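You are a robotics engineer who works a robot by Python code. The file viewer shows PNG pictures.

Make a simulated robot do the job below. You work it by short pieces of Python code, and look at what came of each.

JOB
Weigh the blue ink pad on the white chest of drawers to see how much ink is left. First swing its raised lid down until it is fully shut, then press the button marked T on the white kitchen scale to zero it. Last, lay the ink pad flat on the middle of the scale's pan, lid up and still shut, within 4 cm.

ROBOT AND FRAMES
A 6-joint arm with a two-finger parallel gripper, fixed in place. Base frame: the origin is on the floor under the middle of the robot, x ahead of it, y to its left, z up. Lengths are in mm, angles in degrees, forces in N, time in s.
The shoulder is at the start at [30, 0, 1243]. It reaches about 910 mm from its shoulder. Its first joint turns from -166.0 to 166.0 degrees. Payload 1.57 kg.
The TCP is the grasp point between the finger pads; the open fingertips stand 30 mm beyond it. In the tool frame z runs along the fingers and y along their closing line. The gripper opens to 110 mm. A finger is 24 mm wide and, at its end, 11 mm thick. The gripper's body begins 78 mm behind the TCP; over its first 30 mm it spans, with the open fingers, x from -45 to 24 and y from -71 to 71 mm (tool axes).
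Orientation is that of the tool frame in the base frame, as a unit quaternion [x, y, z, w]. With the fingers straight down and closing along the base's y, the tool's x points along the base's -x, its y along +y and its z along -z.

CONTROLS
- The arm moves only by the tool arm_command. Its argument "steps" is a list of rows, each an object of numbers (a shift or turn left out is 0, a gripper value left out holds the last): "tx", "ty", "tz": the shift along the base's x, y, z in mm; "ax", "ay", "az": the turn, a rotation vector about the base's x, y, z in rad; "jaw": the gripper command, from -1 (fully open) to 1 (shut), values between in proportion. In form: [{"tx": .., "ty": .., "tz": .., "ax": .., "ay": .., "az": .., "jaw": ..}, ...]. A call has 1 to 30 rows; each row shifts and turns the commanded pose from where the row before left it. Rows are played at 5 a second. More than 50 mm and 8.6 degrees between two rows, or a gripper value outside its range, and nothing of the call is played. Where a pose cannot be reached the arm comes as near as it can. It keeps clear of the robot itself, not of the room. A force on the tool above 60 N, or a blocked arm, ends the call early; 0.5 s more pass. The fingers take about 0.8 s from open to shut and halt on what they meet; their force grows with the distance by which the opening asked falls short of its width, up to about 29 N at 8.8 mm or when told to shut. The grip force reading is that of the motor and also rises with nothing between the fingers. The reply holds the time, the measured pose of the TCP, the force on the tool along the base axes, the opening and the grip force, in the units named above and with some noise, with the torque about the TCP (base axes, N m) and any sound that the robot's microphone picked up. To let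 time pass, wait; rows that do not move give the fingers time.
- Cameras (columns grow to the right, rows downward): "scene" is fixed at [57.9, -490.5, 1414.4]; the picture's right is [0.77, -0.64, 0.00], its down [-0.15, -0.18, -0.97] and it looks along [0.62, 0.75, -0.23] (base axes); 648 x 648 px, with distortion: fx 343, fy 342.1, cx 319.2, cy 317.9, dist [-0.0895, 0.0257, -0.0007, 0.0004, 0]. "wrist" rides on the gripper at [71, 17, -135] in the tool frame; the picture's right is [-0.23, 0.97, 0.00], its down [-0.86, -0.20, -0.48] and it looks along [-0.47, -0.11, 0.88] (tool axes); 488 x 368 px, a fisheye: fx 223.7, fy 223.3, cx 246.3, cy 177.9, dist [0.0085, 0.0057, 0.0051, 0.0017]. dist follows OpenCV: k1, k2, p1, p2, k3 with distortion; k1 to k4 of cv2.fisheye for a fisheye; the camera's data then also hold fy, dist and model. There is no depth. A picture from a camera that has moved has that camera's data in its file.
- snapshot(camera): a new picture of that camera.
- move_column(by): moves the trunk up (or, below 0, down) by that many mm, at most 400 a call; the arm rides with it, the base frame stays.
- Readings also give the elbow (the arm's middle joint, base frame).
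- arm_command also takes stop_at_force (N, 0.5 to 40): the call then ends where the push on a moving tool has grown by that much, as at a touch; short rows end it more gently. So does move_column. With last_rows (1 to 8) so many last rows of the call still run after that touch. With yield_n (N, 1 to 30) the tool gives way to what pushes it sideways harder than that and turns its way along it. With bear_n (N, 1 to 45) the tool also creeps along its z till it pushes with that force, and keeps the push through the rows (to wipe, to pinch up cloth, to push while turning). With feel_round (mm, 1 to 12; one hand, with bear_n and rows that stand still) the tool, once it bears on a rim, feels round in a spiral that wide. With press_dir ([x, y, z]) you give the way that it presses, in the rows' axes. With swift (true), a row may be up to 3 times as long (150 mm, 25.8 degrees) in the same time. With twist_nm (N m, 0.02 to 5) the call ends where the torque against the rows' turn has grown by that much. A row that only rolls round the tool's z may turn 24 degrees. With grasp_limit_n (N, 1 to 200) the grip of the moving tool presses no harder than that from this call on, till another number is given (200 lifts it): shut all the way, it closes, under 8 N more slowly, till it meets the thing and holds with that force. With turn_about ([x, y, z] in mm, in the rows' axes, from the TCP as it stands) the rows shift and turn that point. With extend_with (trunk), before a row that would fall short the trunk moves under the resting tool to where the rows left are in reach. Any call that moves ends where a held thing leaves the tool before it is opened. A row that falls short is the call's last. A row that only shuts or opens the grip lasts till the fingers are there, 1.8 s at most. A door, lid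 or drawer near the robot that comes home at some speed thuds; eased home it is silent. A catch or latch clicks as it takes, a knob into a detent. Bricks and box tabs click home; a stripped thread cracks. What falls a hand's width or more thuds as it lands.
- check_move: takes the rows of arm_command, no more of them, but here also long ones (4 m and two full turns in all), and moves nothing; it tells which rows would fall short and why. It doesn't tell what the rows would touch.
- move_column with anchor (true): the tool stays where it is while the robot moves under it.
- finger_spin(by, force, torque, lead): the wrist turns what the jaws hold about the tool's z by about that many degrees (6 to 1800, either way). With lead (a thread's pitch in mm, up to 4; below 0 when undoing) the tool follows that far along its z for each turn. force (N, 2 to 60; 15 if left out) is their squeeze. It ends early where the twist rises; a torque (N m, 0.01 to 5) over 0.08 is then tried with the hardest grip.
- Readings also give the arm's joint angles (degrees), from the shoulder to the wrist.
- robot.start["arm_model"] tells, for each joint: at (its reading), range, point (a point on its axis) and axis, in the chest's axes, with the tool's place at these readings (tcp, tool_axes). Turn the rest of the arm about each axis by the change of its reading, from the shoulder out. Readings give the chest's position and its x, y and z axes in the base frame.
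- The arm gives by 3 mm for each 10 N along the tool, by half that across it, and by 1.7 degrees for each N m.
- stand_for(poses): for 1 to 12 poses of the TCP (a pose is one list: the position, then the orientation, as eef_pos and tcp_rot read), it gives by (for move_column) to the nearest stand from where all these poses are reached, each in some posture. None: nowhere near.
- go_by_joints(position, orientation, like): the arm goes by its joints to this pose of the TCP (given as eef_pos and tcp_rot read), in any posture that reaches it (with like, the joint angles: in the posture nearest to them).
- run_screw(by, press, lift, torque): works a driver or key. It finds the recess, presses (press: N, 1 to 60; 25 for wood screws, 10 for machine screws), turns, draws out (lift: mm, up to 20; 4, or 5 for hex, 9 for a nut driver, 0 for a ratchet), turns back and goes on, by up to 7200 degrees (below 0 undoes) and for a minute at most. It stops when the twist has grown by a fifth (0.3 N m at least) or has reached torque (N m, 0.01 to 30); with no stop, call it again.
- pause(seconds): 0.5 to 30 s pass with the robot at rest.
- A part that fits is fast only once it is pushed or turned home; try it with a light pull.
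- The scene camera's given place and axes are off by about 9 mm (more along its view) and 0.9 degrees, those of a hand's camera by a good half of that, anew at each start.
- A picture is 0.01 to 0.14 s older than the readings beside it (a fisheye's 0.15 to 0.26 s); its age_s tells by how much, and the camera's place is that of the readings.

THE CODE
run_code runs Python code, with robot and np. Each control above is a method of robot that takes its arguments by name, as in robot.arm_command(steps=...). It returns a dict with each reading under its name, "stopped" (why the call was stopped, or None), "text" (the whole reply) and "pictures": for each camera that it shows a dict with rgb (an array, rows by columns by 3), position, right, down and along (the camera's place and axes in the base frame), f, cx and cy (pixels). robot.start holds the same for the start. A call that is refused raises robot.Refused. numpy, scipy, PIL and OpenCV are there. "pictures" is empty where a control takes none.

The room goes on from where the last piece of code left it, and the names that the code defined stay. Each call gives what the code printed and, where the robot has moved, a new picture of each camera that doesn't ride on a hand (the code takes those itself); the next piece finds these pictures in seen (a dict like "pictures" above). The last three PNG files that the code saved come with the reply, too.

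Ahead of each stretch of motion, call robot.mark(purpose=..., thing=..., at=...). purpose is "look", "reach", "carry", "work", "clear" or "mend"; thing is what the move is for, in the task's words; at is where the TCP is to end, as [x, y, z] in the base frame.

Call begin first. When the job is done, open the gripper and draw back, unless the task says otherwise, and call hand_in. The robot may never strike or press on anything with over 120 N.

Request:
begin()

```text
The code runs in /workdir/runs/start0.
t: 0.0
eef_pos: [299.9, 330.0, 1062.6]
tcp_rot: [0.0, 1.0, 0.001, 0.0]
ft_force: [-0.2, 0.4, 0.6]
wrist_torque: [0.0, 0.01, 0.01]
gripper_width: 109.9
grasp_force: 0.0
joint angles: [-50.7, 28.8, 0.0, 111.9, -11.8, 45.7, 38.7]
elbow: [151.8, 155.7, 1528.6]
trunk travel left (down, up): [-236.0, 354.0]
chest position: [0.1, 0.0, 1242.5]
chest axes: [[1.0, 0.0, 0.0], [0.0, 1.0, 0.0], [0.0, 0.0, 1.0]]
at 0 s; pictures: scene
```

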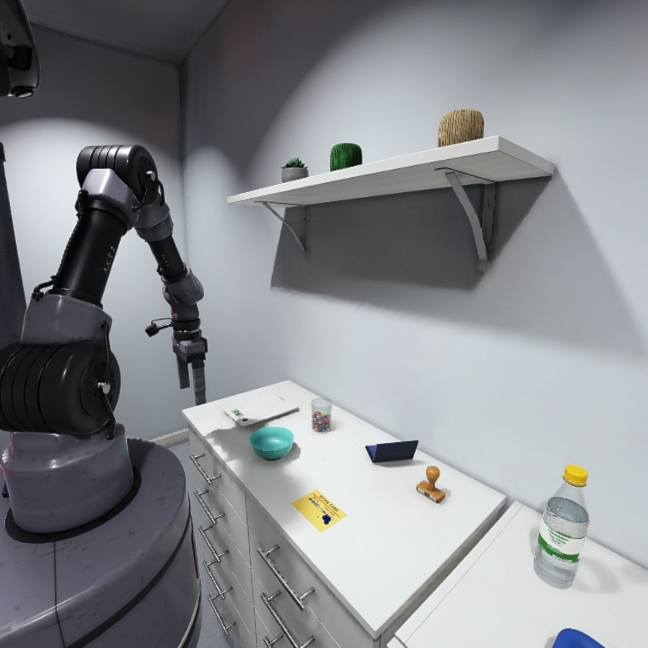

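```python
from PIL import Image
import cv2, json
print({k:v for k,v in robot.start.items() if k not in ('pictures',)})
s=robot.snapshot(camera='scene'); w=robot.snapshot(camera='wrist')
P=s['pictures']['scene']; W=w['pictures']['wrist']
print({k:v for k,v in P.items() if k!='rgb'}); print({k:v for k,v in W.items() if k!='rgb'})
im=Image.fromarray(P['rgb']); im.crop((170,360,510,560)).resize((1360,800),Image.LANCZOS).save('a.png')
Image.fromarray(W['rgb']).resize((976,736),Image.LANCZOS).save('b.png')
```

```text
{'stopped': None, 'text': 't: 0.0\neef_pos: [299.9, 330.0, 1062.6]\ntcp_rot: [0.0, 1.0, 0.001, 0.0]\nft_force: [-0.2, 0.4, 0.6]\nwrist_torque: [0.0, 0.01, 0.01]\ngripper_width: 109.9\ngrasp_force: 0.0\njoint angles: [-50.7, 28.8, 0.0, 111.9, -11.8, 45.7, 38.7]\nelbow: [151.8, 155.7, 1528.6]\ntrunk travel left (down, up): [-236.0, 354.0]\nchest position: [0.1, 0.0, 1242.5]\nchest axes: [[1.0, 0.0, 0.0], [0.0, 1.0, 0.0], [0.0, 0.0, 1.0]]', 't': 0.0, 'eef_pos': [299.9, 330.0, 1062.6], 'tcp_rot': [0.0, 1.0, 0.001, 0.0], 'ft_force': [-0.2, 0.4, 0.6], 'wrist_torque': [0.0, 0.01, 0.01], 'gripper_width': 109.9, 'grasp_force': 0.0, 'joint angles': [-50.7, 28.8, 0.0, 111.9, -11.8, 45.7, 38.7], 'elbow': [151.8, 155.7, 1528.6], 'trunk travel left (down, up)': [-236.0, 354.0], 'chest position': [0.1, 0.0, 1242.5], 'chest axes': [[1.0, 0.0, 0.0], [0.0, 1.0, 0.0], [0.0, 0.0, 1.0]], 'arm_model': {'at': [-50.66, 28.78, 0.0, 111.89, -11.83, 45.68, 38.71], 'range': [[-164.0, 164.0], [-84.0, 118.0], [0.0, 0.0], [2.0, 147.0], [-164.0, 164.0], [-164.0, 164.0], [-172.0, 172.0]], 'point': [[30.0, 0.0, -161.9], [30.0, 0.0, 0.0], [61.4, 38.3, 90.2], [155.0, 152.5, 283.2], [213.7, 224.0, 228.0], [300.2, 329.7, 61.4], [300.3, 329.7, -8.6]], 'axis': [[0.0, 0.0, -1.0], [-0.7733, 0.634, 0.0],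 [0.0, 0.0, 0.0], [-0.7733, 0.634, 0.0], [0.4019, 0.4902, -0.7734], [-0.5415, 0.6764, -0.4993], [0.0001, 0.0013, -1.0]], 'slides': [False, False, False, False, False, False, False], 'tcp': [300.3, 330.0, -181.6], 'tool_axes': [[-1.0, 0.0, -0.0001], [0.0, 1.0, 0.0013], [0.0001, 0.0013, -1.0]]}}
{'position': array([  57.9, -490.5, 1414.4]), 'right': array([ 0.7699, -0.6381,  0.    ]), 'down': array([-0.1474, -0.1779, -0.9729]), 'along': array([ 0.6209,  0.7491, -0.2311]), 'f': 343.0, 'cx': 319.2, 'cy': 317.9, 'fy': 342.1, 'dist': array([-0.0895,  0.0257, -0.0007,  0.0004,  0.    ]), 'model': 'radial', 'age_s': 0.052}
{'position': array([ 228.5,  347.6, 1197.6]), 'right': array([2.255e-01, 9.742e-01, 7.000e-04]), 'down': array([ 0.8556, -0.1983,  0.4781]), 'along': array([ 0.4659, -0.1072, -0.8783]), 'f': 223.7, 'cx': 246.3, 'cy': 177.9, 'fy': 223.3, 'dist': array([0.0085, 0.0057, 0.0051, 0.0017]), 'model': 'fisheye', 'age_s': 0.233}
at 0 s; pictures: a.png, b.png
```

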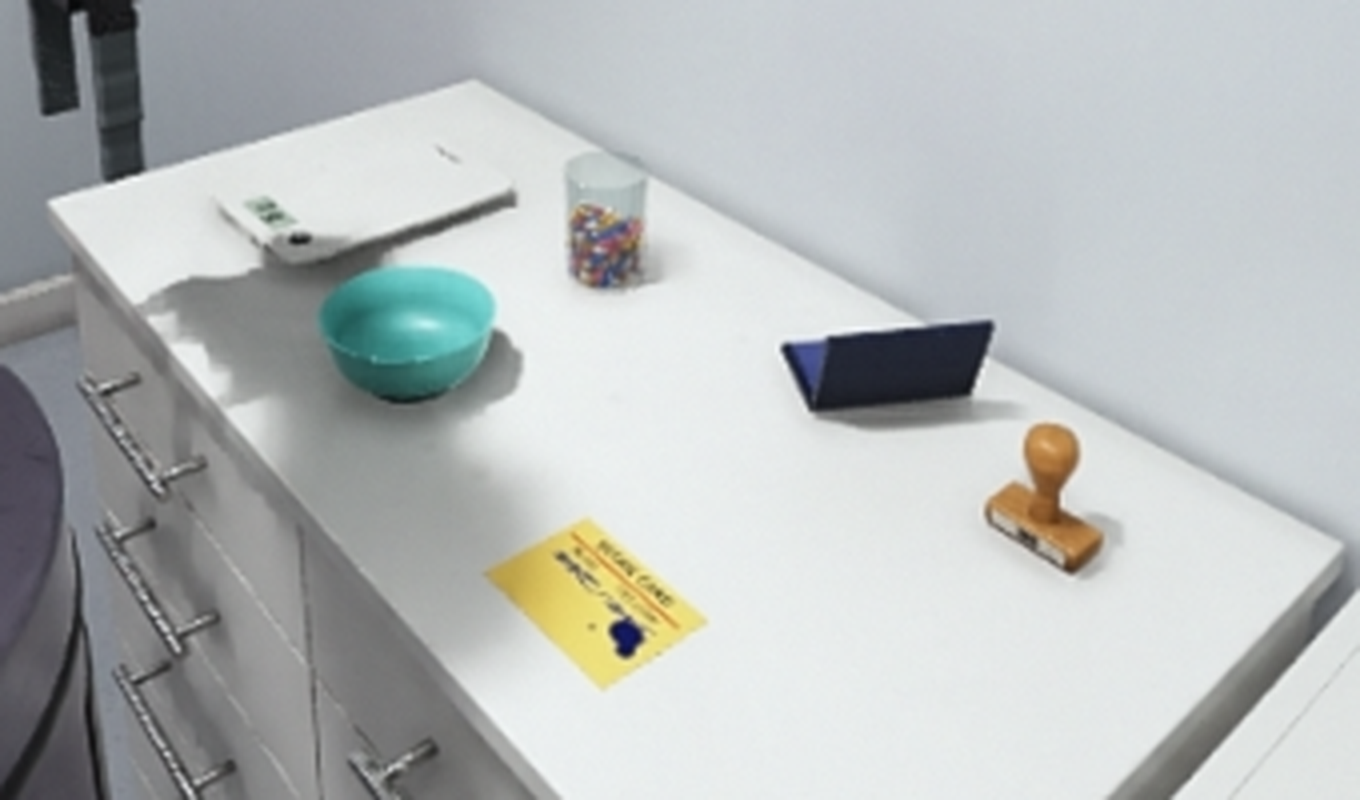

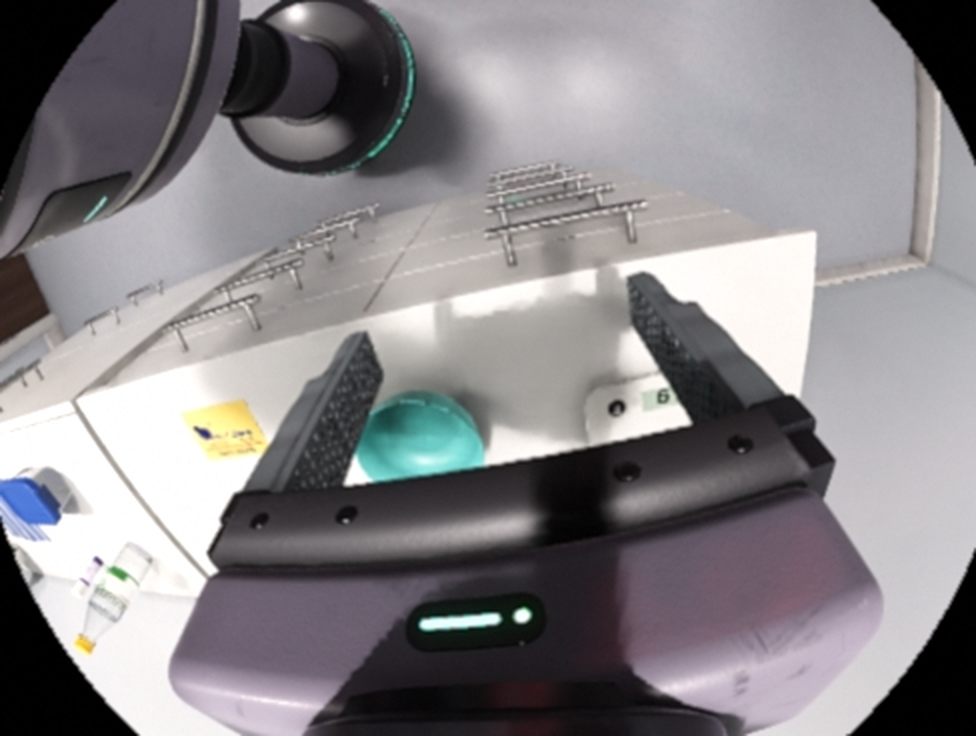

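```python
def ray(C,u,v):
    K=np.array([[C['f'],0,C['cx']],[0,C['fy'],C['cy']],[0,0,1.]])
    p=np.array([[[u,v]]],float)
    if C['model']=='fisheye':
        x=cv2.fisheye.undistortPoints(p,K,np.array(C['dist'],float))[0,0]
    else:
        x=cv2.undistortPointsIter(p,K,np.array(C['dist'],float),None,None,(3,100,1e-9))[0,0]
    d=x[0]*np.array(C['right'])+x[1]*np.array(C['down'])+np.array(C['along'])
    return np.array(C['position'],float), d/np.linalg.norm(d)
def proj(C,X):
    X=np.atleast_2d(np.array(X,float))
    K=np.array([[C['f'],0,C['cx']],[0,C['fy'],C['cy']],[0,0,1.]])
    R=np.array([C['right'],C['down'],C['along']]); Xc=(X-np.array(C['position']))@R.T
    if C['model']=='fisheye':
        return cv2.fisheye.projectPoints(Xc[None].copy(),np.zeros(3),np.zeros(3),K,np.array(C['dist'],float))[0][0]
    return cv2.projectPoints(Xc,np.zeros(3),np.zeros(3),K,np.array(C['dist'],float))[0][:,0]
def tri(*rs):
    A=np.zeros((3,3));b=np.zeros(3)
    for o,d in rs:
        M=np.eye(3)-np.outer(d,d);A+=M;b+=M@o
    X=np.linalg.solve(A,b)
    return X.round(1),[round(float(np.linalg.norm(np.cross(X-o,d))),1) for o,d in rs]
def onz(C,u,v,z):
    o,d=ray(C,u,v); return (o+d*(z-o[2])/d[2]).round(1)
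def crop(C,box,k,name):
    Image.fromarray(C['rgb']).crop(box).resize(((box[2]-box[0])*k,(box[3]-box[1])*k),Image.BICUBIC).save(name)
P0,W0=P,W
sa=lambda x,y:(170+x/4-.5,360+y/4-.5); wb=lambda x,y:(x/2-.5,y/2-.5)
for n,a,b in [('corner',(48,203),(816,231)),('btn',(300,239),(617,408)),('card1',(485,573),(246,399)),('card2',(605,689),(183,412)),('card3',(708,622),(209,461))]:
    print(n,tri(ray(P,*sa(*a)),ray(W,*wb(*b))))
print(tri(ray(P,375,632),ray(W,*wb(79,399))))
crop(P,(355,425,435,480),14,'a.png'); crop(P,(215,380,315,435),12,'b.png'); crop(W,(280,170,370,235),12,'c.png')
```

```text
corner (array([366. , 648.6, 822. ]), [5.1, 5.1])
btn (array([495. , 409.2, 851.4]), [0.6, 0.6])
card1 (array([408.9,  33.1, 841. ]), [0.8, 0.8])
card2 (array([408.7, -70.5, 840.9]), [1.3, 1.3])
card3 (array([479.1, -73.6, 844.3]), [0.8, 0.8])
(array([ 353.5, -266.1,  839.8]), [0.5, 0.5])
at 0 s; pictures: a.png, b.png, c.png
```

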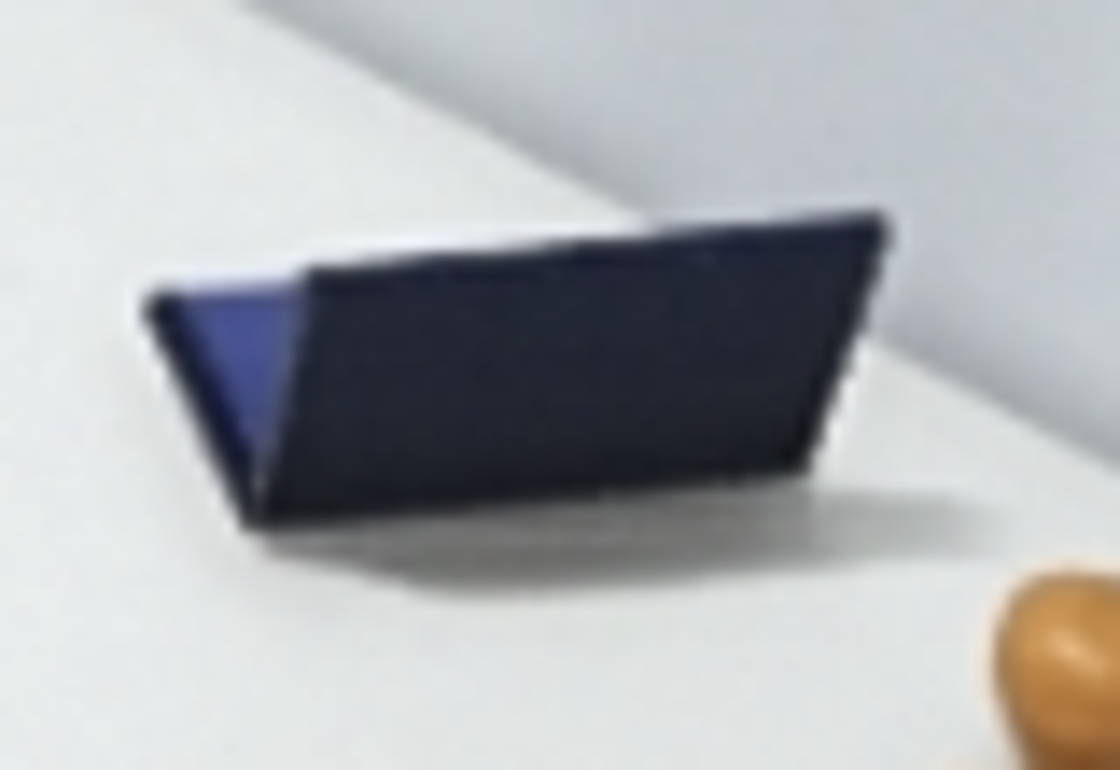

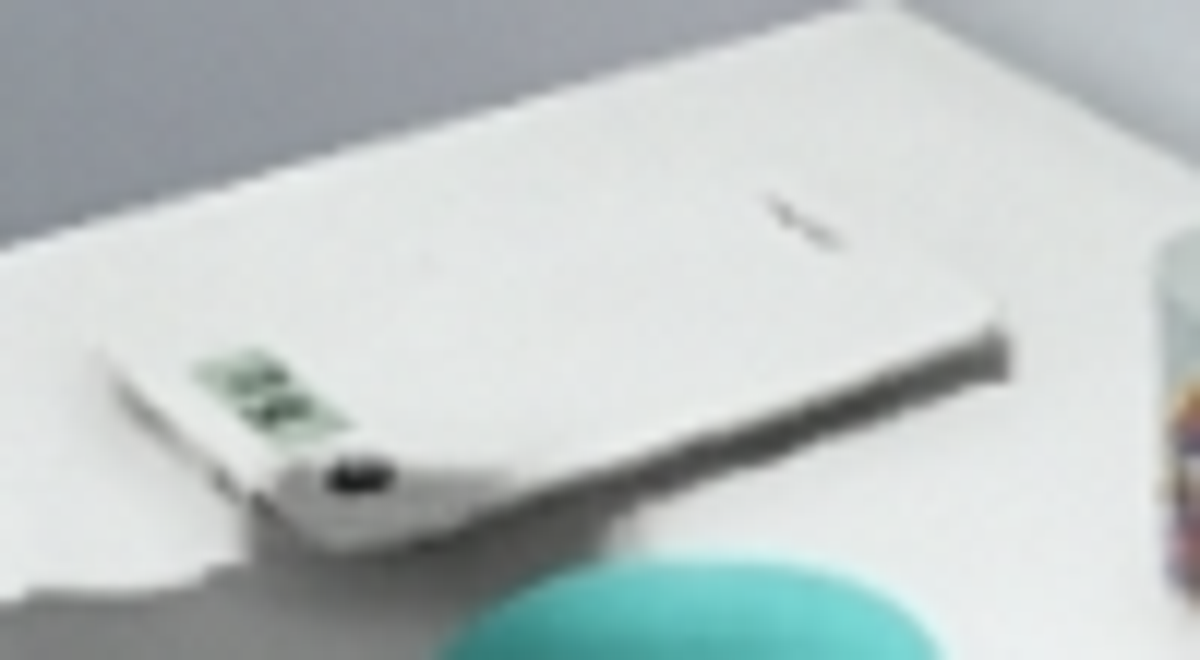

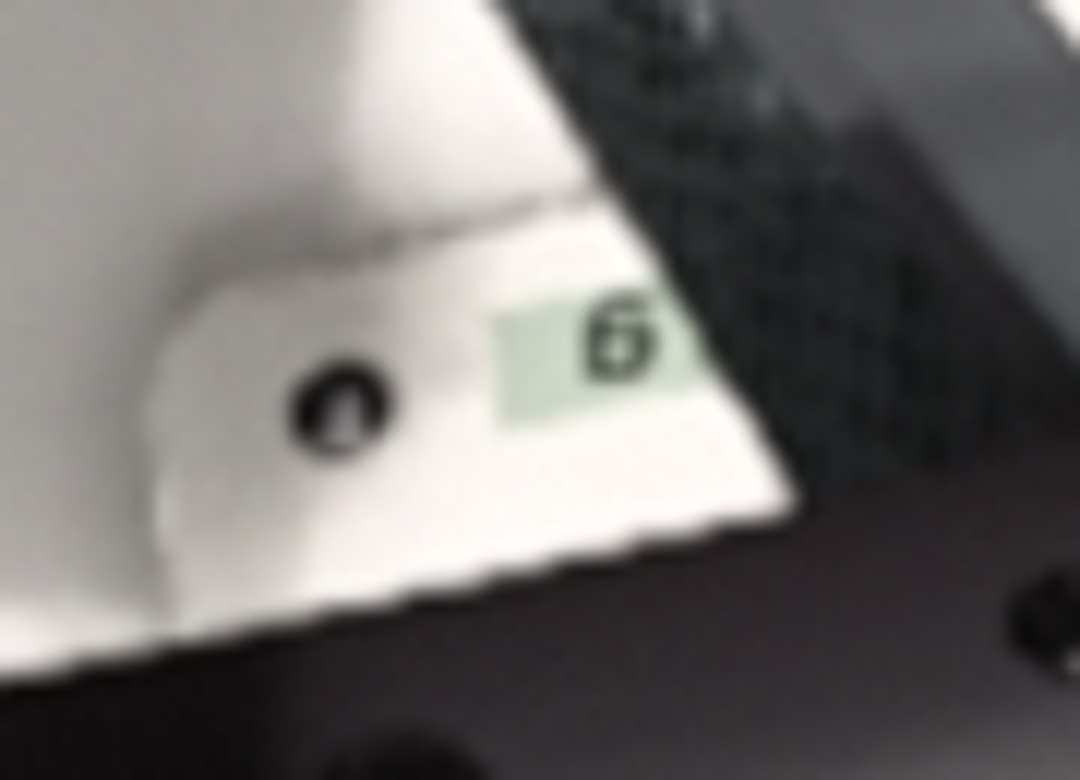

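```python
c=lambda x,y:(355+x/14-.5,425+y/14-.5)
zt=838
for n,p,z in [('hingeL',(250,532),zt),('hingeR',(808,470),zt),('frontL bot',(145,320),zt),('frontL top',(150,295),zt+10)]:
    print(n,onz(P,*c(*p),z))
for z in (880,890,900,910,920):
    print(z,onz(P,*c(310,270),z),onz(P,*c(888,215),z))
print('stamp',onz(P,*sa(1045,535),zt),onz(P,*sa(1052,425),zt+75))
print('glass',onz(P,*sa(605,272),zt),'bowl',onz(P,*sa(410,385),zt))
print('back corners',onz(P,*sa(475,80),zt),onz(P,*sa(1343,545),zt))
d=lambda x,y:(215+x/12-.5,380+y/12-.5)
for p in [(100,350),(320,550),(1005,320),(800,220)]: print('scale',onz(P,*d(*p),851))
# shelf: back at wall
for u,v in [(553,175),(498,150),(228,203),(484,272),(307,258)]:
    o,dd=ray(P,u,v); print([(o+dd*(x-o[0])/dd[0]).round() for x in (620,800)])
```

```text
hingeL [659.8  16.5 838. ]
hingeR [755.1 -41.1 838. ]
frontL bot [694.7  76.2 838. ]
frontL top [690.7  71.5 848. ]
880 [684.   25.6 880. ] [782.8 -35.9 880. ]
890 [672.3  15.9 890. ] [769.2 -44.4 890. ]
900 [660.6   6.3 900. ] [755.7 -52.9 900. ]
910 [648.9  -3.4 910. ] [742.1 -61.4 910. ]
920 [637.2 -13.  920. ] [728.5 -69.9 920. ]
stamp [ 676.7 -150.2  838. ] [ 675.4 -147.2  913. ]
glass [666.9 236.7 838. ] bowl [472.2 210.  838. ]
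back corners [800.7 606.7 838. ] [ 798.  -271.5  838. ]
scale [471.5 518.8 851. ]
scale [470.6 383.9 851. ]
scale [681.1 373.6 851. ]
scale [670.7 463.1 851. ]
[array([ 620., -322., 1503.]), array([ 800., -269., 1532.])]
[array([ 620., -242., 1549.]), array([ 800., -162., 1592.])]
[array([ 620.,  702., 1537.]), array([ 800., 1083., 1576.])]
[array([ 620., -236., 1360.]), array([ 800., -155., 1343.])]
[array([ 620.,  238., 1360.]), array([ 800.,  472., 1342.])]
at 0 s; pictures: none, as the robot has not moved
```

```python
from scipy.spatial.transform import Rotation as Ro
R0=Ro.from_quat([0,1,0,0])
def ori(yaw,tilt=0):
    # tilt>0: fingers point away from the robot
    return Ro.from_euler('z',yaw,degrees=True)*Ro.from_euler('y',-tilt,degrees=True)*R0
last=robot.start
def rows_to(pts,Rt=None,jaw=None,step=40,ease=True,p0=None,Rs=None,rotfrac=1.0):
    p0=np.array(last['eef_pos']) if p0 is None else np.array(p0,float)
    Rs=Ro.from_quat(last['tcp_rot']) if Rs is None else Rs
    pts=np.vstack([p0]+[np.array(p,float) for p in pts])
    L=np.r_[0,np.cumsum(np.linalg.norm(np.diff(pts,axis=0),axis=1))]
    rv=(Rt*Rs.inv()).as_rotvec() if Rt is not None else np.zeros(3)
    n=int(max(1,np.ceil(L[-1]/step),np.ceil(np.degrees(np.linalg.norm(rv))/7/rotfrac)))
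    wts=np.ones(n)
    if ease and n>=2: wts=np.r_[.5,np.ones(n-1),.5]
    s=np.r_[0,np.cumsum(wts)]/wts.sum()
    Q=np.array([np.interp(s*L[-1],L,pts[:,i]) for i in range(3)]).T
    sr=np.clip(s/rotfrac,0,1)
    rows=[]
    for i in range(len(wts)):
        dp=Q[i+1]-Q[i]; dr=rv*(sr[i+1]-sr[i])
        r=dict(zip(('tx','ty','tz','ax','ay','az'),map(float,np.r_[dp,dr])))
        if jaw is not None: r['jaw']=float(jaw)
        rows.append(r)
    return rows
def run(rows,**k):
    global last
    last=robot.arm_command(steps=rows,**k); print(last['text']); return last
def wsnap(name='w.png',k=2):
    C=robot.snapshot(camera='wrist')['pictures']['wrist']
    Image.fromarray(C['rgb']).resize((488*k,368*k),Image.BICUBIC).save(name); return C
Rp=ori(-31,12); print(Rp.as_matrix().round(2))
tgt=[625,10,1010]
rows=rows_to([tgt],Rp,step=45)
print(robot.check_move(steps=rows)['text'])
print(robot.stand_for(poses=[[715,25,870]+list(Rp.as_quat()),[670,-60,920]+list(Rp.as_quat()),[495,409,880]+list(ori(0).as_quat()),[590,450,882]+list(Rp.as_quat())]))
```

```text
[[-0.84  0.52  0.18]
 [ 0.5   0.86 -0.11]
 [-0.21  0.   -0.98]]
every row is in reach
{'stopped': None, 'text': 'by: None', 'by': None, 'pictures': {}}
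at 0 s; pictures: scene
```

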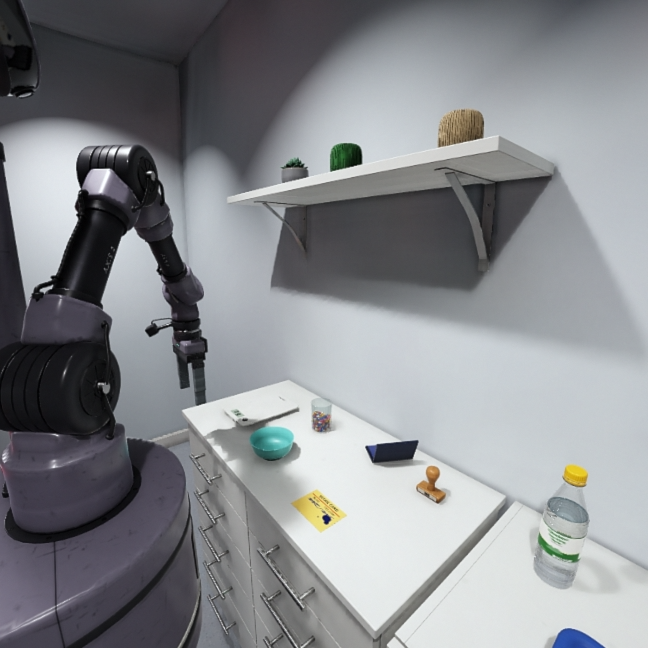

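```python
for n,p,yaws in [('grasp',[720,20,870],[-31]),('behind',[670,-60,920],[-31]),('btn',[495,409,880],[0,20,40]),('pan',[590,450,882],[-31,0,20,40])]:
    for y in yaws:
        print(n,y,[(t,robot.stand_for(poses=[p+list(ori(y,t).as_quat())])['by']) for t in (0,6,12,18,25)])
```

```text
grasp -31 [(0, None), (6, None), (12, None), (18, -100.0), (25, -100.0)]
behind -31 [(0, None), (6, 0.0), (12, -100.0), (18, -100.0), (25, -100.0)]
btn 0 [(0, -100.0), (6, -100.0), (12, -100.0), (18, -100.0), (25, -100.0)]
btn 20 [(0, -100.0), (6, -100.0), (12, -100.0), (18, -100.0), (25, -100.0)]
btn 40 [(0, -100.0), (6, -100.0), (12, -100.0), (18, -100.0), (25, 0.0)]
pan -31 [(0, None), (6, None), (12, None), (18, None), (25, None)]
pan 0 [(0, None), (6, None), (12, None), (18, None), (25, None)]
pan 20 [(0, None), (6, None), (12, None), (18, None), (25, -100.0)]
pan 40 [(0, None), (6, None), (12, None), (18, None), (25, -100.0)]
at 0 s; pictures: scene
```

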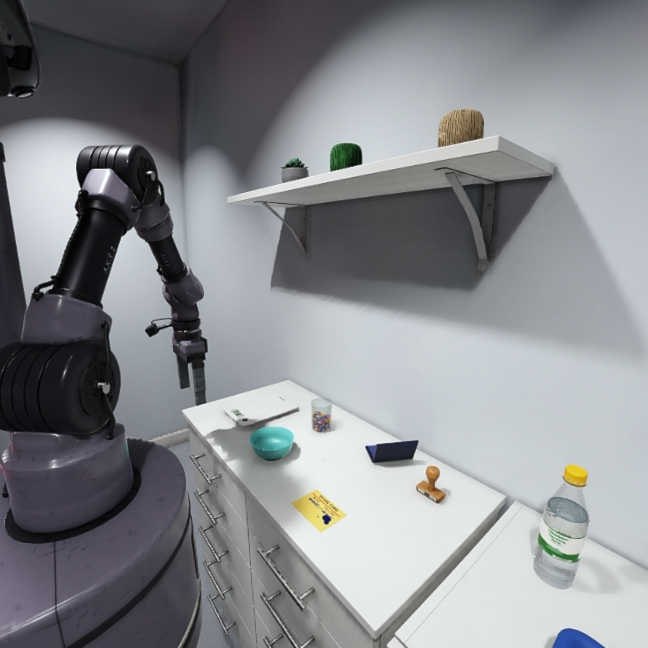

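```python
from scipy.optimize import least_squares
AM=robot.start['arm_model']
def fk(q,cz=1242.5,allp=False):
    R=Ro.identity(); t=np.zeros(3); pts=[]
    for i in range(7):
        a=np.array(AM['axis'][i]); p=np.array(AM['point'][i]); pts.append(R.apply(p)+t+[0,0,cz])
        if not a.any(): continue
        Ri=Ro.from_rotvec(a/np.linalg.norm(a)*np.radians(q[i]-AM['at'][i]))
        t=t+R.apply(p-Ri.apply(p)); R=R*Ri
    p=R.apply(AM['tcp'])+t+[0,0,cz]; Rt=R*Ro.from_matrix(np.array(AM['tool_axes']).T)
    return (p,Rt,pts) if allp else (p,Rt)
idx=[0,1,3,4,5,6]
def ik(p,Rt,cz,q0=None):
    q0=np.array(last['joint angles'] if q0 is None else q0,float)
    lo=np.array(AM['range'])[idx,0];hi=np.array(AM['range'])[idx,1]
    def f(x):
        q=np.zeros(7);q[idx]=x;a,b=fk(q,cz);return np.r_[a-p,200*(b*Rt.inv()).as_rotvec()]
    r=least_squares(f,np.clip(q0[idx],lo+.01,hi-.01),bounds=(lo,hi));q=np.zeros(7);q[idx]=r.x
    return q.round(),round(np.linalg.norm(r.fun),1)
for cz in (1242,1142,1080):
  print('cz',cz)
  for n,p,y,ts in [('grasp',[720,20,870],-31,(12,20,25,30)),('behind',[670,-60,920],-31,(20,30)),('btn',[495,409,880],30,(0,10)),('pan',[580,445,882],35,(15,20,25,30))]:
    for t in ts: print(' ',n,t,*ik(np.array(p),ori(y,t),cz))
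```

```text
cz 1242
  grasp 12 [ -4.  92.   0.  21. -27.  68.  20.] 0.0
  grasp 20 [ -6.  82.   0.  45. -31.  45.  38.] 0.0
  grasp 25 [ -7.  79.   0.  52. -39.  37.  51.] 0.0
  grasp 30 [ -8.  78.   0.  58. -52.  32.  67.] 0.0
  behind 20 [  2.  65.   0.  72. -30.  31.  39.] 0.0
  behind 30 [ -0.  63.   0.  82. -64.  20.  80.] 0.0
  btn 0 [-41.  77.   0.  49. -17.  63.  -6.] 0.0
  btn 10 [-42.  70.   0.  67. -14.  39.   5.] 0.0
  pan 15 [-39.  87.   0.  29. -17.  57. -10.] 0.0
  pan 20 [-40.  80.   0.  45. -13.  41.  -4.] 0.0
  pan 25 [-40.  77.   0.  54. -12.  28.   2.] 0.0
  pan 30 [-40.  75.   0.  61. -14.  16.  10.] 0.0
cz 1142
  grasp 12 [ -4.  75.   0.  37. -27.  68.  20.] 0.0
  grasp 20 [ -6.  69.   0.  53. -31.  51.  35.] 0.0
  grasp 25 [ -7.  66.   0.  60. -37.  43.  45.] 0.0
  grasp 30 [ -8.  65.   0.  65. -47.  36.  59.] 0.0
  behind 20 [  2.  54.   0.  75. -27.  41.  31.] 0.0
  behind 30 [ -0.  51.   0.  85. -48.  27.  59.] 0.0
  btn 0 [-41.  65.   0.  55. -19.  70.  -8.] 0.0
  btn 10 [-42.  58.   0.  72. -16.  47.   2.] 0.0
  pan 15 [-39.  73.   0.  40. -18.  61. -11.] 0.0
  pan 20 [-40.  68.   0.  52. -15.  47.  -6.] 0.0
  pan 25 [-40.  65.   0.  61. -13.  34.  -1.] 0.0
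  pan 30 [-40.  62.   0.  68. -13.  23.   5.] 0.0
cz 1080
  grasp 12 [ -4.  70.   0.  37. -29.  75.  17.] 0.0
  grasp 20 [ -6.  63.   0.  54. -31.  57.  31.] 0.0
  grasp 25 [ -7.  60.   0.  61. -36.  48.  40.] 0.0
  grasp 30 [ -8.  58.   0.  67. -43.  41.  52.] 0.0
  behind 20 [  2.  48.   0.  73. -27.  49.  26.] 0.0
  behind 30 [ -0.  44.   0.  84. -41.  34.  48.] 0.0
  btn 0 [-41.  60.   0.  54. -22.  78. -11.] 0.0
  btn 10 [-42.  52.   0.  71. -17.  55.  -1.] 0.0
  pan 15 [-39.  68.   0.  40. -20.  68. -14.] 0.0
  pan 20 [-40.  62.   0.  52. -16.  53.  -8.] 0.0
  pan 25 [-40.  59.   0.  61. -14.  41.  -4.] 0.0
  pan 30 [-40.  56.   0.  69. -13.  30.   2.] 0.0
at 0 s; pictures: none, as the robot has not moved
```

```python
def longrows(seq):
    p=np.array(last['eef_pos']);R=Ro.from_quat(last['tcp_rot']);rows=[]
    for q,Rq in seq:
        rows.append(dict(zip(('tx','ty','tz','ax','ay','az'),map(float,np.r_[np.array(q)-p,(Rq*R.inv()).as_rotvec()]))));p=np.array(q);R=Rq
    return rows
for t in (18,22,25):
    print(t,robot.check_move(steps=longrows([([625,10,1010],ori(-31,t)),([660,-55,920],ori(-31,t)),([720,50,875],ori(-31,t)),([700,30,1000],ori(-31,t)),([495,409,950],ori(30,0)),([495,409,878],ori(30,0)),([570,440,950],ori(35,t)),([575,445,880],ori(35,t))]))['text'])
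```

```text
18 every row is in reach
22 every row is in reach
25 every row is in reach
at 0 s; pictures: scene
```

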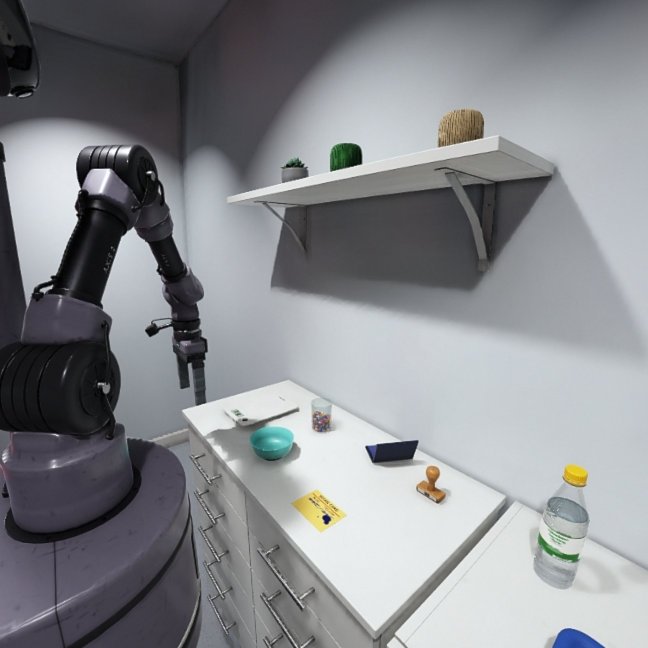

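```python
Rp=ori(-31,20)
tgt=[615,15,1000]
robot.mark(purpose='reach',thing='lid of the blue ink pad',at=tgt)
run(rows_to([tgt],Rp,step=45))
W1=wsnap()
```

```text
t: 2.8
eef_pos: [612.5, 12.3, 996.2]
tcp_rot: [0.261, 0.949, -0.046, 0.169]
ft_force: [0.0, 1.2, -0.1]
wrist_torque: [0.0, -0.02, 0.02]
gripper_width: 109.9
grasp_force: 0.1
joint angles: [-6.2, 48.6, 0.0, 91.0, -35.2, 30.9, 52.2]
elbow: [308.2, 29.8, 1441.4]
joints allow a turn about the tool's z of: [120.0, -220.0]
trunk travel left (down, up): [-236.0, 354.0]
chest position: [0.1, 0.0, 1242.5]
chest axes: [[1.0, -0.0001, 0.0], [0.0001, 1.0, 0.0], [0.0, 0.0, 1.0]]
at 3 s; pictures: scene, w.png
```

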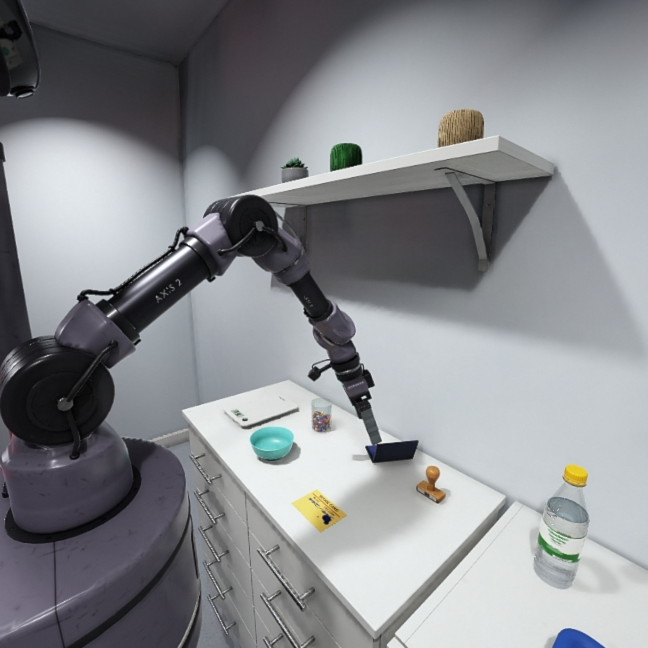

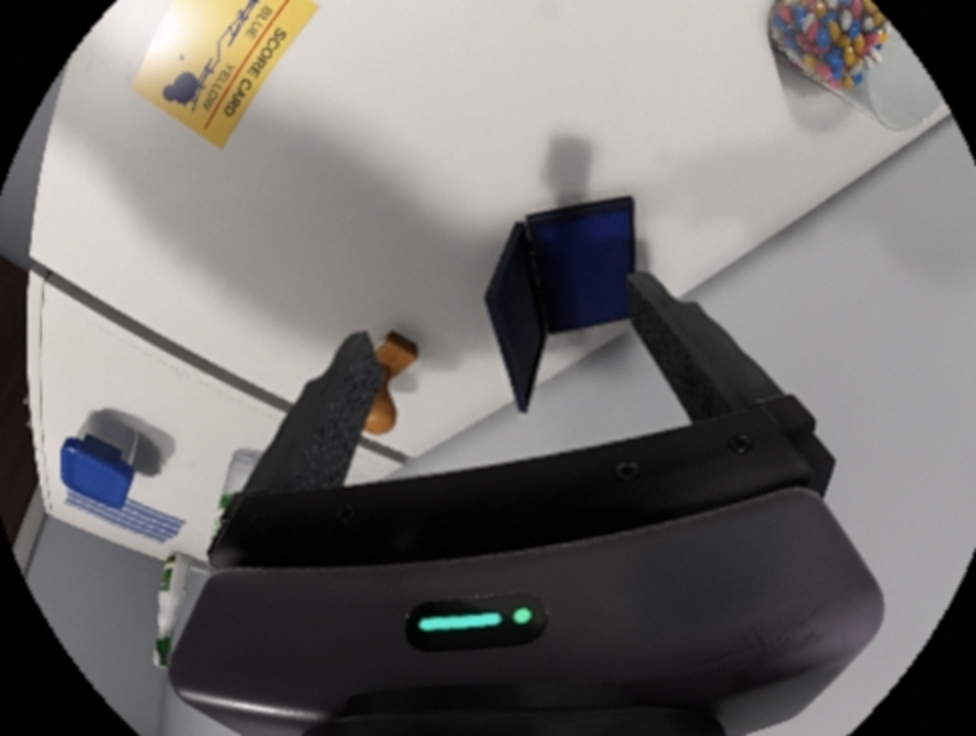

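```python
def avg(cam,n=6):
    Cs=[robot.snapshot(camera=cam)['pictures'][cam] for _ in range(n)]
    C=dict(Cs[-1]); C['rgb']=np.mean([c['rgb'].astype(float) for c in Cs],0).round().astype(np.uint8)
    for k in ('position','right','down','along'): C[k]=np.mean([c[k] for c in Cs],0)
    return C
def cropg(C,box,k,name,g=0.5,pts=None):
    a=(255*(C['rgb']/255.)**g).astype(np.uint8)
    im=np.array(Image.fromarray(a).crop(box).resize(((box[2]-box[0])*k,(box[3]-box[1])*k),Image.BICUBIC))
    if pts is not None:
        for u,v in proj(C,pts): cv2.circle(im,(int((u+.5-box[0])*k),int((v+.5-box[1])*k)),3,(255,0,0),-1)
    Image.fromarray(im).save(name)
print(W1['position'])
W1=avg('wrist'); P1=avg('scene'); print(W1['position'])
print(robot.snapshot(camera='wrist')['text'])
cropg(W1,(230,85,335,215),8,'a.png'); cropg(P1,(355,425,435,480),14,'b.png'); cropg(W1,(55,0,175,90),8,'c.png',1)
```

```text
[ 523.2   86.  1099.9]
[ 523.2   86.  1099.9]
taken
at 3 s; pictures: a.png, b.png, c.png
```

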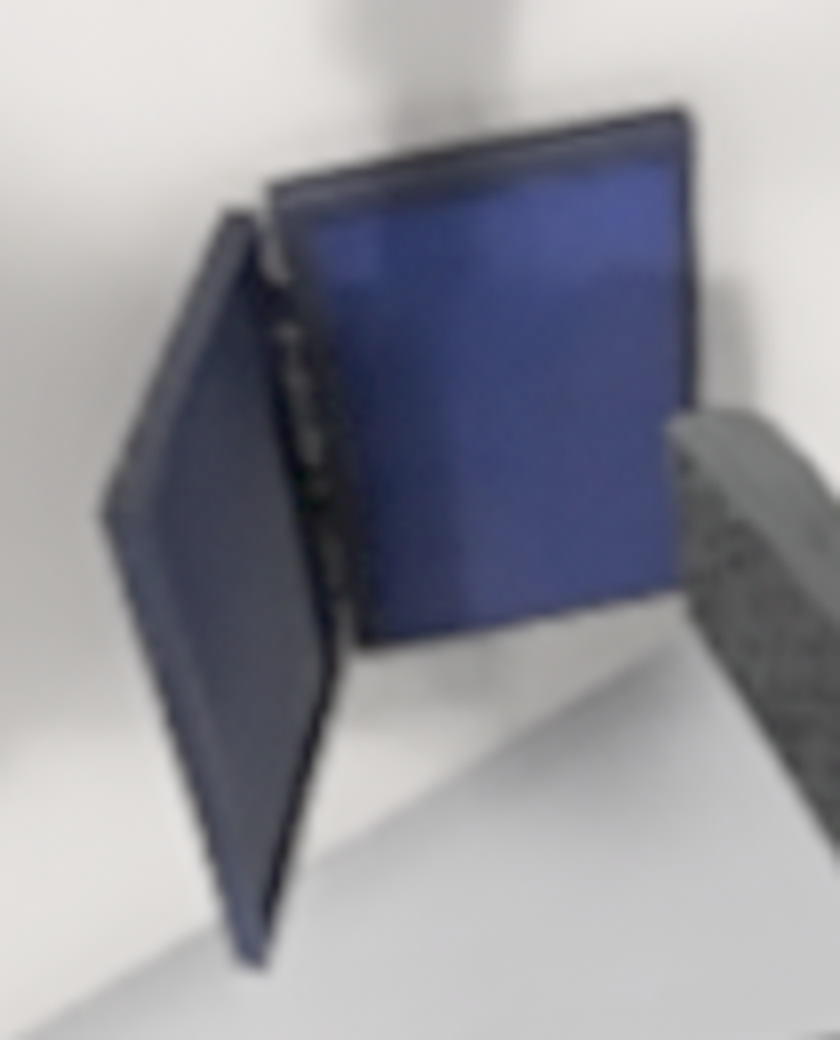

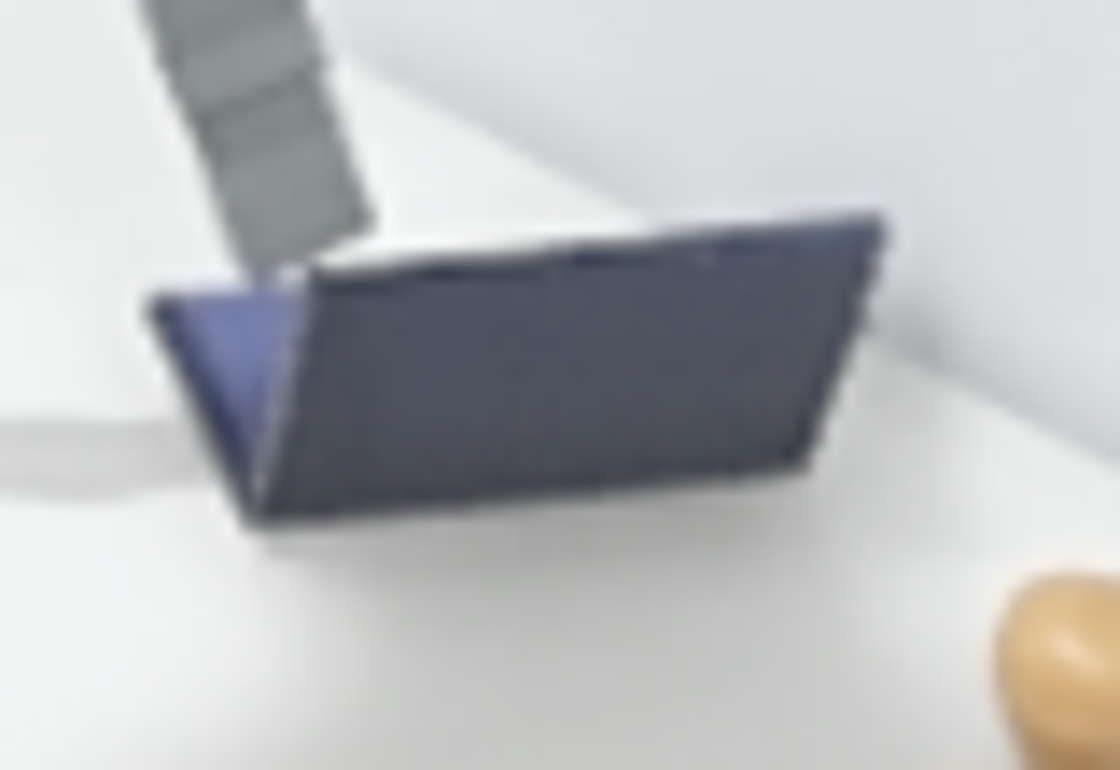

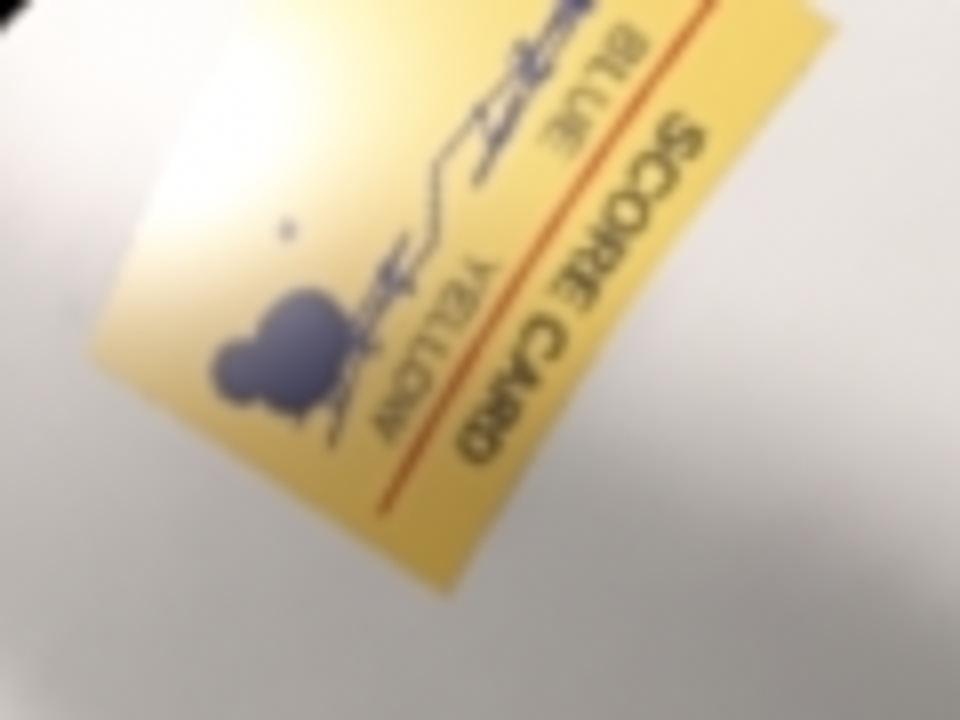

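```python
def cp(box,k): return lambda x,y:(box[0]+x/k-.5,box[1]+y/k-.5)
a1=cp((230,85),8); c1=cp((55,0),8)
for n,a,b in [('lidL',(312,272),(100,512)),('lidR',(886,217),(238,965)),('hingeLbot',(250,530),(268,186)),('frontLbot',(147,318),(686,103))]:
    print(n,tri(ray(P1,*c(*a)),ray(W1,*a1(*b))))
print(tri(ray(P0,*sa(708,622)),ray(W1,*c1(448,600))),tri(ray(W0,*wb(209,461)),ray(W1,*c1(448,600))))
print(tri(ray(P0,*sa(605,689)),ray(W1,*c1(85,355))),tri(ray(W0,*wb(183,412)),ray(W1,*c1(85,355))))
print(tri(ray(P0,*sa(586,517)),ray(W1,*c1(840,25))))
def toolpts(L,loc): return Ro.from_quat(L['tcp_rot']).apply(loc)+np.array(L['eef_pos'])
L1=last
tips=toolpts(L1,[[sx*12,sy*y,30] for sx in(1,-1) for sy in (1,-1) for y in (55,66)])
cropg(W1,(140,120,370,230),6,'a.png',.6,tips); cropg(P1,(340,390,400,460),14,'b.png',.6,tips)
cropg(W0,(80,185,145,240),14,'c.png',1)
```

```text
lidL (array([640.6, -12.2, 919.2]), [1.9, 1.9])
lidR (array([732.8, -68. , 919.4]), [2.5, 2.5])
hingeLbot (array([660.1,  14.2, 841.4]), [2.5, 2.5])
frontLbot (array([698.4,  76.5, 838.4]), [2.4, 2.4])
(array([479.4, -75.2, 845.1]), [1.9, 1.9]) (array([481. , -77. , 842.8]), [0.9, 0.9])
(array([406.8, -74.6, 846.8]), [0.2, 0.2]) (array([406.8, -74.3, 841.4]), [3.6, 3.6])
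(array([480.3,  30.1, 843.4]), [0.6, 0.6])
at 3 s; pictures: a.png, b.png, c.png
```

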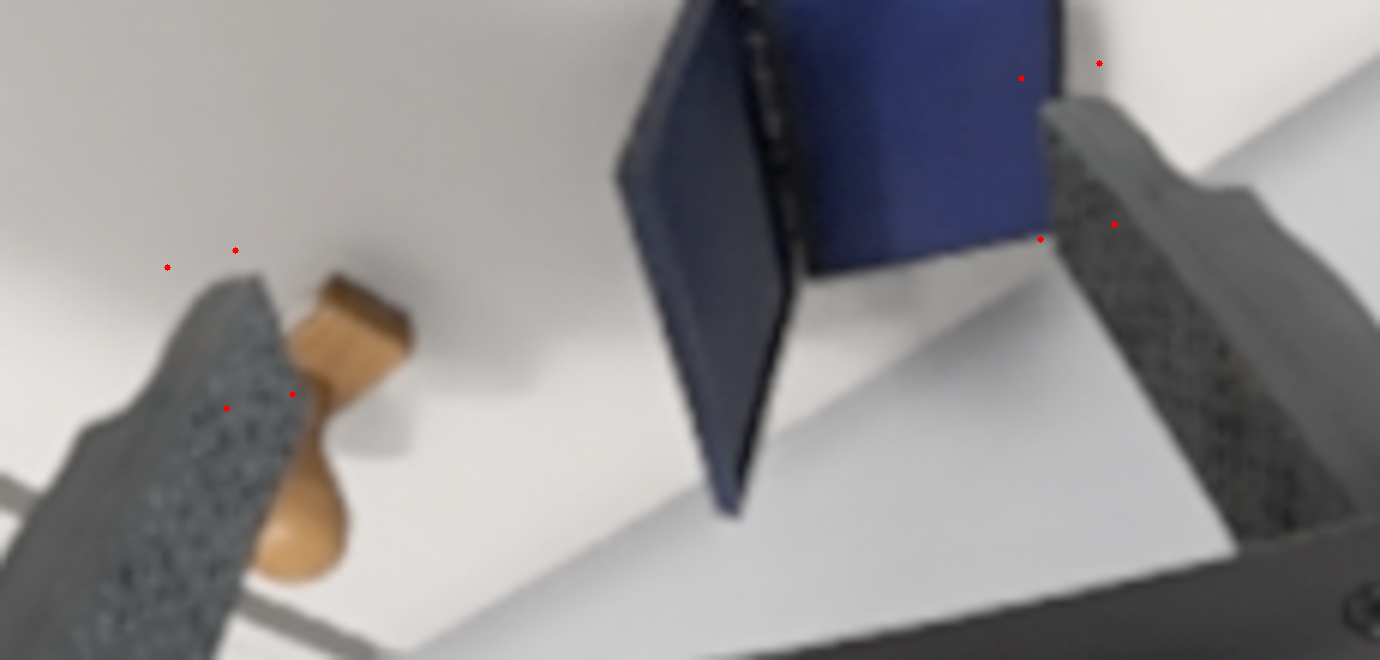

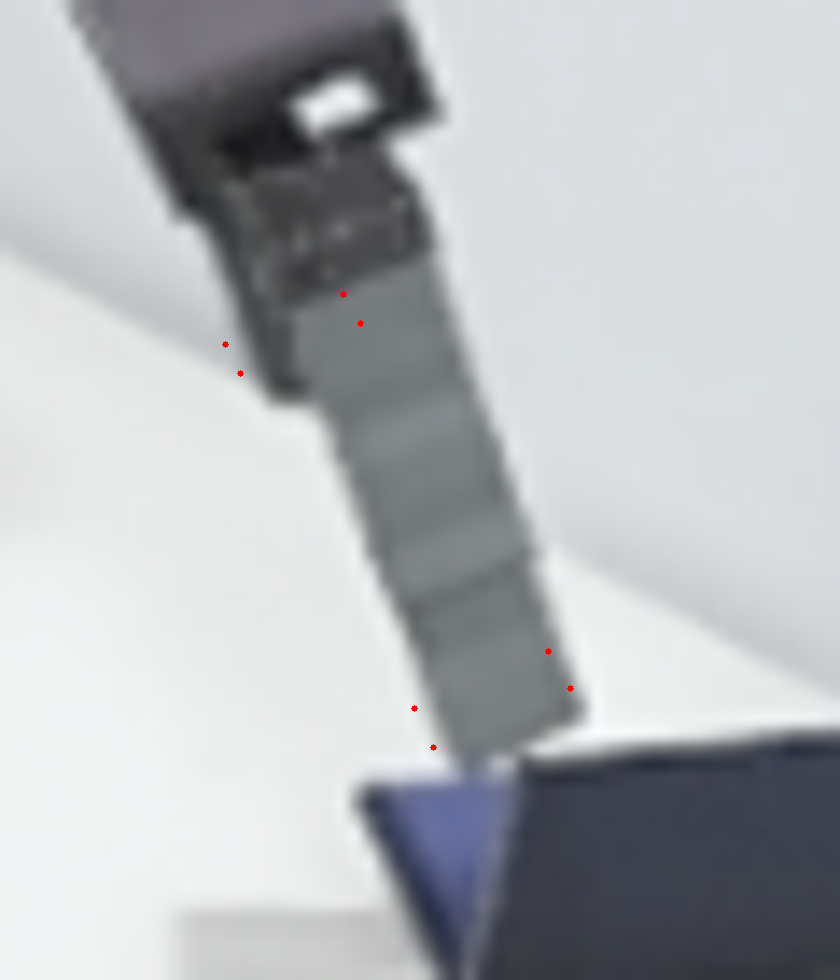

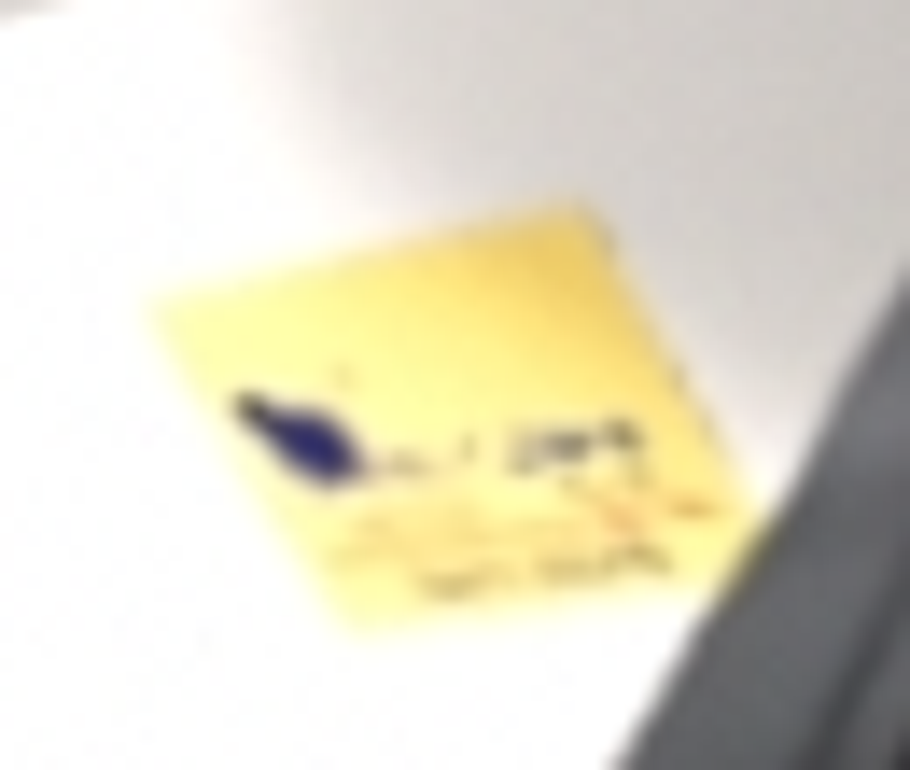

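```python
def corr(C,e):
    R=np.array([C['right'],C['down'],C['along']]).T
    D=dict(C); D['position']=np.array(C['position'])+R@e[:3]
    R2=R@Ro.from_rotvec(np.radians(e[3:6])).as_matrix()
    D['right'],D['down'],D['along']=R2.T; return D
f1=cp((140,120),6); f2=cp((340,390),14); f3=cp((80,185),14)
# observations: (camera, point name, pixel, sigma)
obs=[(W1,'t1',f1(1042,103),.7),(W1,'t2',f1(260,274),.7),(W1,'t3',f1(1058,262),1),(W1,'t4',f1(314,412),1),
 (P1,'t5',f2(458,772),.5),(P1,'t6',f2(588,714),.5),(P1,'t1',f2(270,403),.7),
 (P0,'c1',sa(485,573),.6),(P0,'c2',sa(605,689),.6),(P0,'c3',sa(708,622),.6),(P0,'c4',sa(586,517),.6),
 (W0,'c1',f3(580,198),.6),(W0,'c2',f3(140,300),.7),(W0,'c3',f3(350,642),.7),
 (W1,'c2',c1(85,355),.6),(W1,'c3',c1(448,600),.6),(W1,'c4',c1(840,25),.6),
 (P0,'k1',sa(48,203),.8),(W0,'k1',wb(816,231),.8),(P0,'btn',d(360,476),.5),(W0,'btn',cp((280,170),12)(341,410),.5),
 (P1,'lidL',c(312,275),.7),(W1,'lidL',a1(100,512),.6),(P1,'lidR',c(888,220),.7),(W1,'lidR',a1(238,965),.6),
 (W1,'hLb',a1(268,186),.6),(P1,'fLb',c(147,320),.7),(W1,'fLb',a1(686,103),.6),(P1,'hLb',c(248,530),1),
 (W1,'hRt',a1(355,655),.8),(W1,'fRt',a1(690,588),1.2),(W1,'fLt',a1(692,122),1),(W1,'lidhL',a1(226,208),.8),(P1,'lidhR',c(808,468),1)]
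for o in obs: pass
def model(x):
    zt,px,py,yaw,Lx,Dy,hb,ly,lz,hy,hz=x[12:23]
    u=np.array([np.cos(np.radians(yaw)),np.sin(np.radians(yaw)),0]);v=np.array([-u[1],u[0],0]);k=np.array([0,0,1.]);o=np.array([px,py,zt])
    M=dict(hLb=o,fLb=o+Dy*v,hRt=o+Lx*u+hb*k,fRt=o+Lx*u+Dy*v+hb*k,fLt=o+Dy*v+hb*k,lidL=o+ly*v+lz*k,lidR=o+Lx*u+ly*v+lz*k,lidhL=o+hy*v+hz*k,lidhR=o+hy*v+hz*k+Lx*u)
    for i,n in enumerate(['c1','c2','c3','c4','k1']): M[n]=np.r_[x[23+2*i:25+2*i],zt]
    M['btn']=x[33:36]
    for n,l in dict(t1=[12,55,30],t2=[12,-55,30],t3=[-12,55,30],t4=[-12,-55,30],t5=[12,-65,30],t6=[-12,-65,30]).items(): M[n]=toolpts(L1,l)
    return M
def res(x):
    M=model(x);r=[x[:3]/6,x[3:6]/.55,x[6:9]/3.2,x[9:12]/.3]
    for C,n,p,s in obs:
        r.append((proj(corr(C,x[6:12] if C['model']=='fisheye' else x[:6]),M[n])[0]-p)/s)
    return np.concatenate(r)
x0=np.r_[np.zeros(12),840,660,15,-31,110,70,8,-30,78,-8,8,409,33,408,-71,480,-75,480,30,360,620,495,409,851]
r=least_squares(res,x0,loss='soft_l1');X=r.x
sd=np.sqrt(np.diag(np.linalg.inv(r.jac.T@r.jac)))
np.set_printoptions(suppress=True,precision=2,linewidth=150)
print(X[:12]);print(X[12:23]);print(sd[12:23]);print(X[23:]);print([(o[1],tuple(v.round(1))) for o,v in zip(obs,r.fun[12:].reshape(-1,2)) if abs(v).max()>1.2])
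```

```text
[  2.18  -3.6  -14.17   0.34  -0.61  -0.17  -2.32  -2.95  -2.63  -0.02  -0.23  -0.17]
[848.38 651.94  16.06 -31.32 107.41  69.83   5.7  -31.54  74.14  -7.49   6.63]
[1.39 1.15 0.96 0.43 1.39 1.14 1.79 0.98 1.26 1.23 2.07]
[400.57  30.9  402.16 -73.64 475.71 -74.22 476.08  31.12 346.84 623.39 480.3  403.83 864.88]
[('c3', (np.float64(1.4), np.float64(-0.5))), ('c4', (np.float64(1.2), np.float64(-0.5))), ('hLb', (np.float64(-0.3), np.float64(-1.7)))]
at 3 s; pictures: none, as the robot has not moved
```

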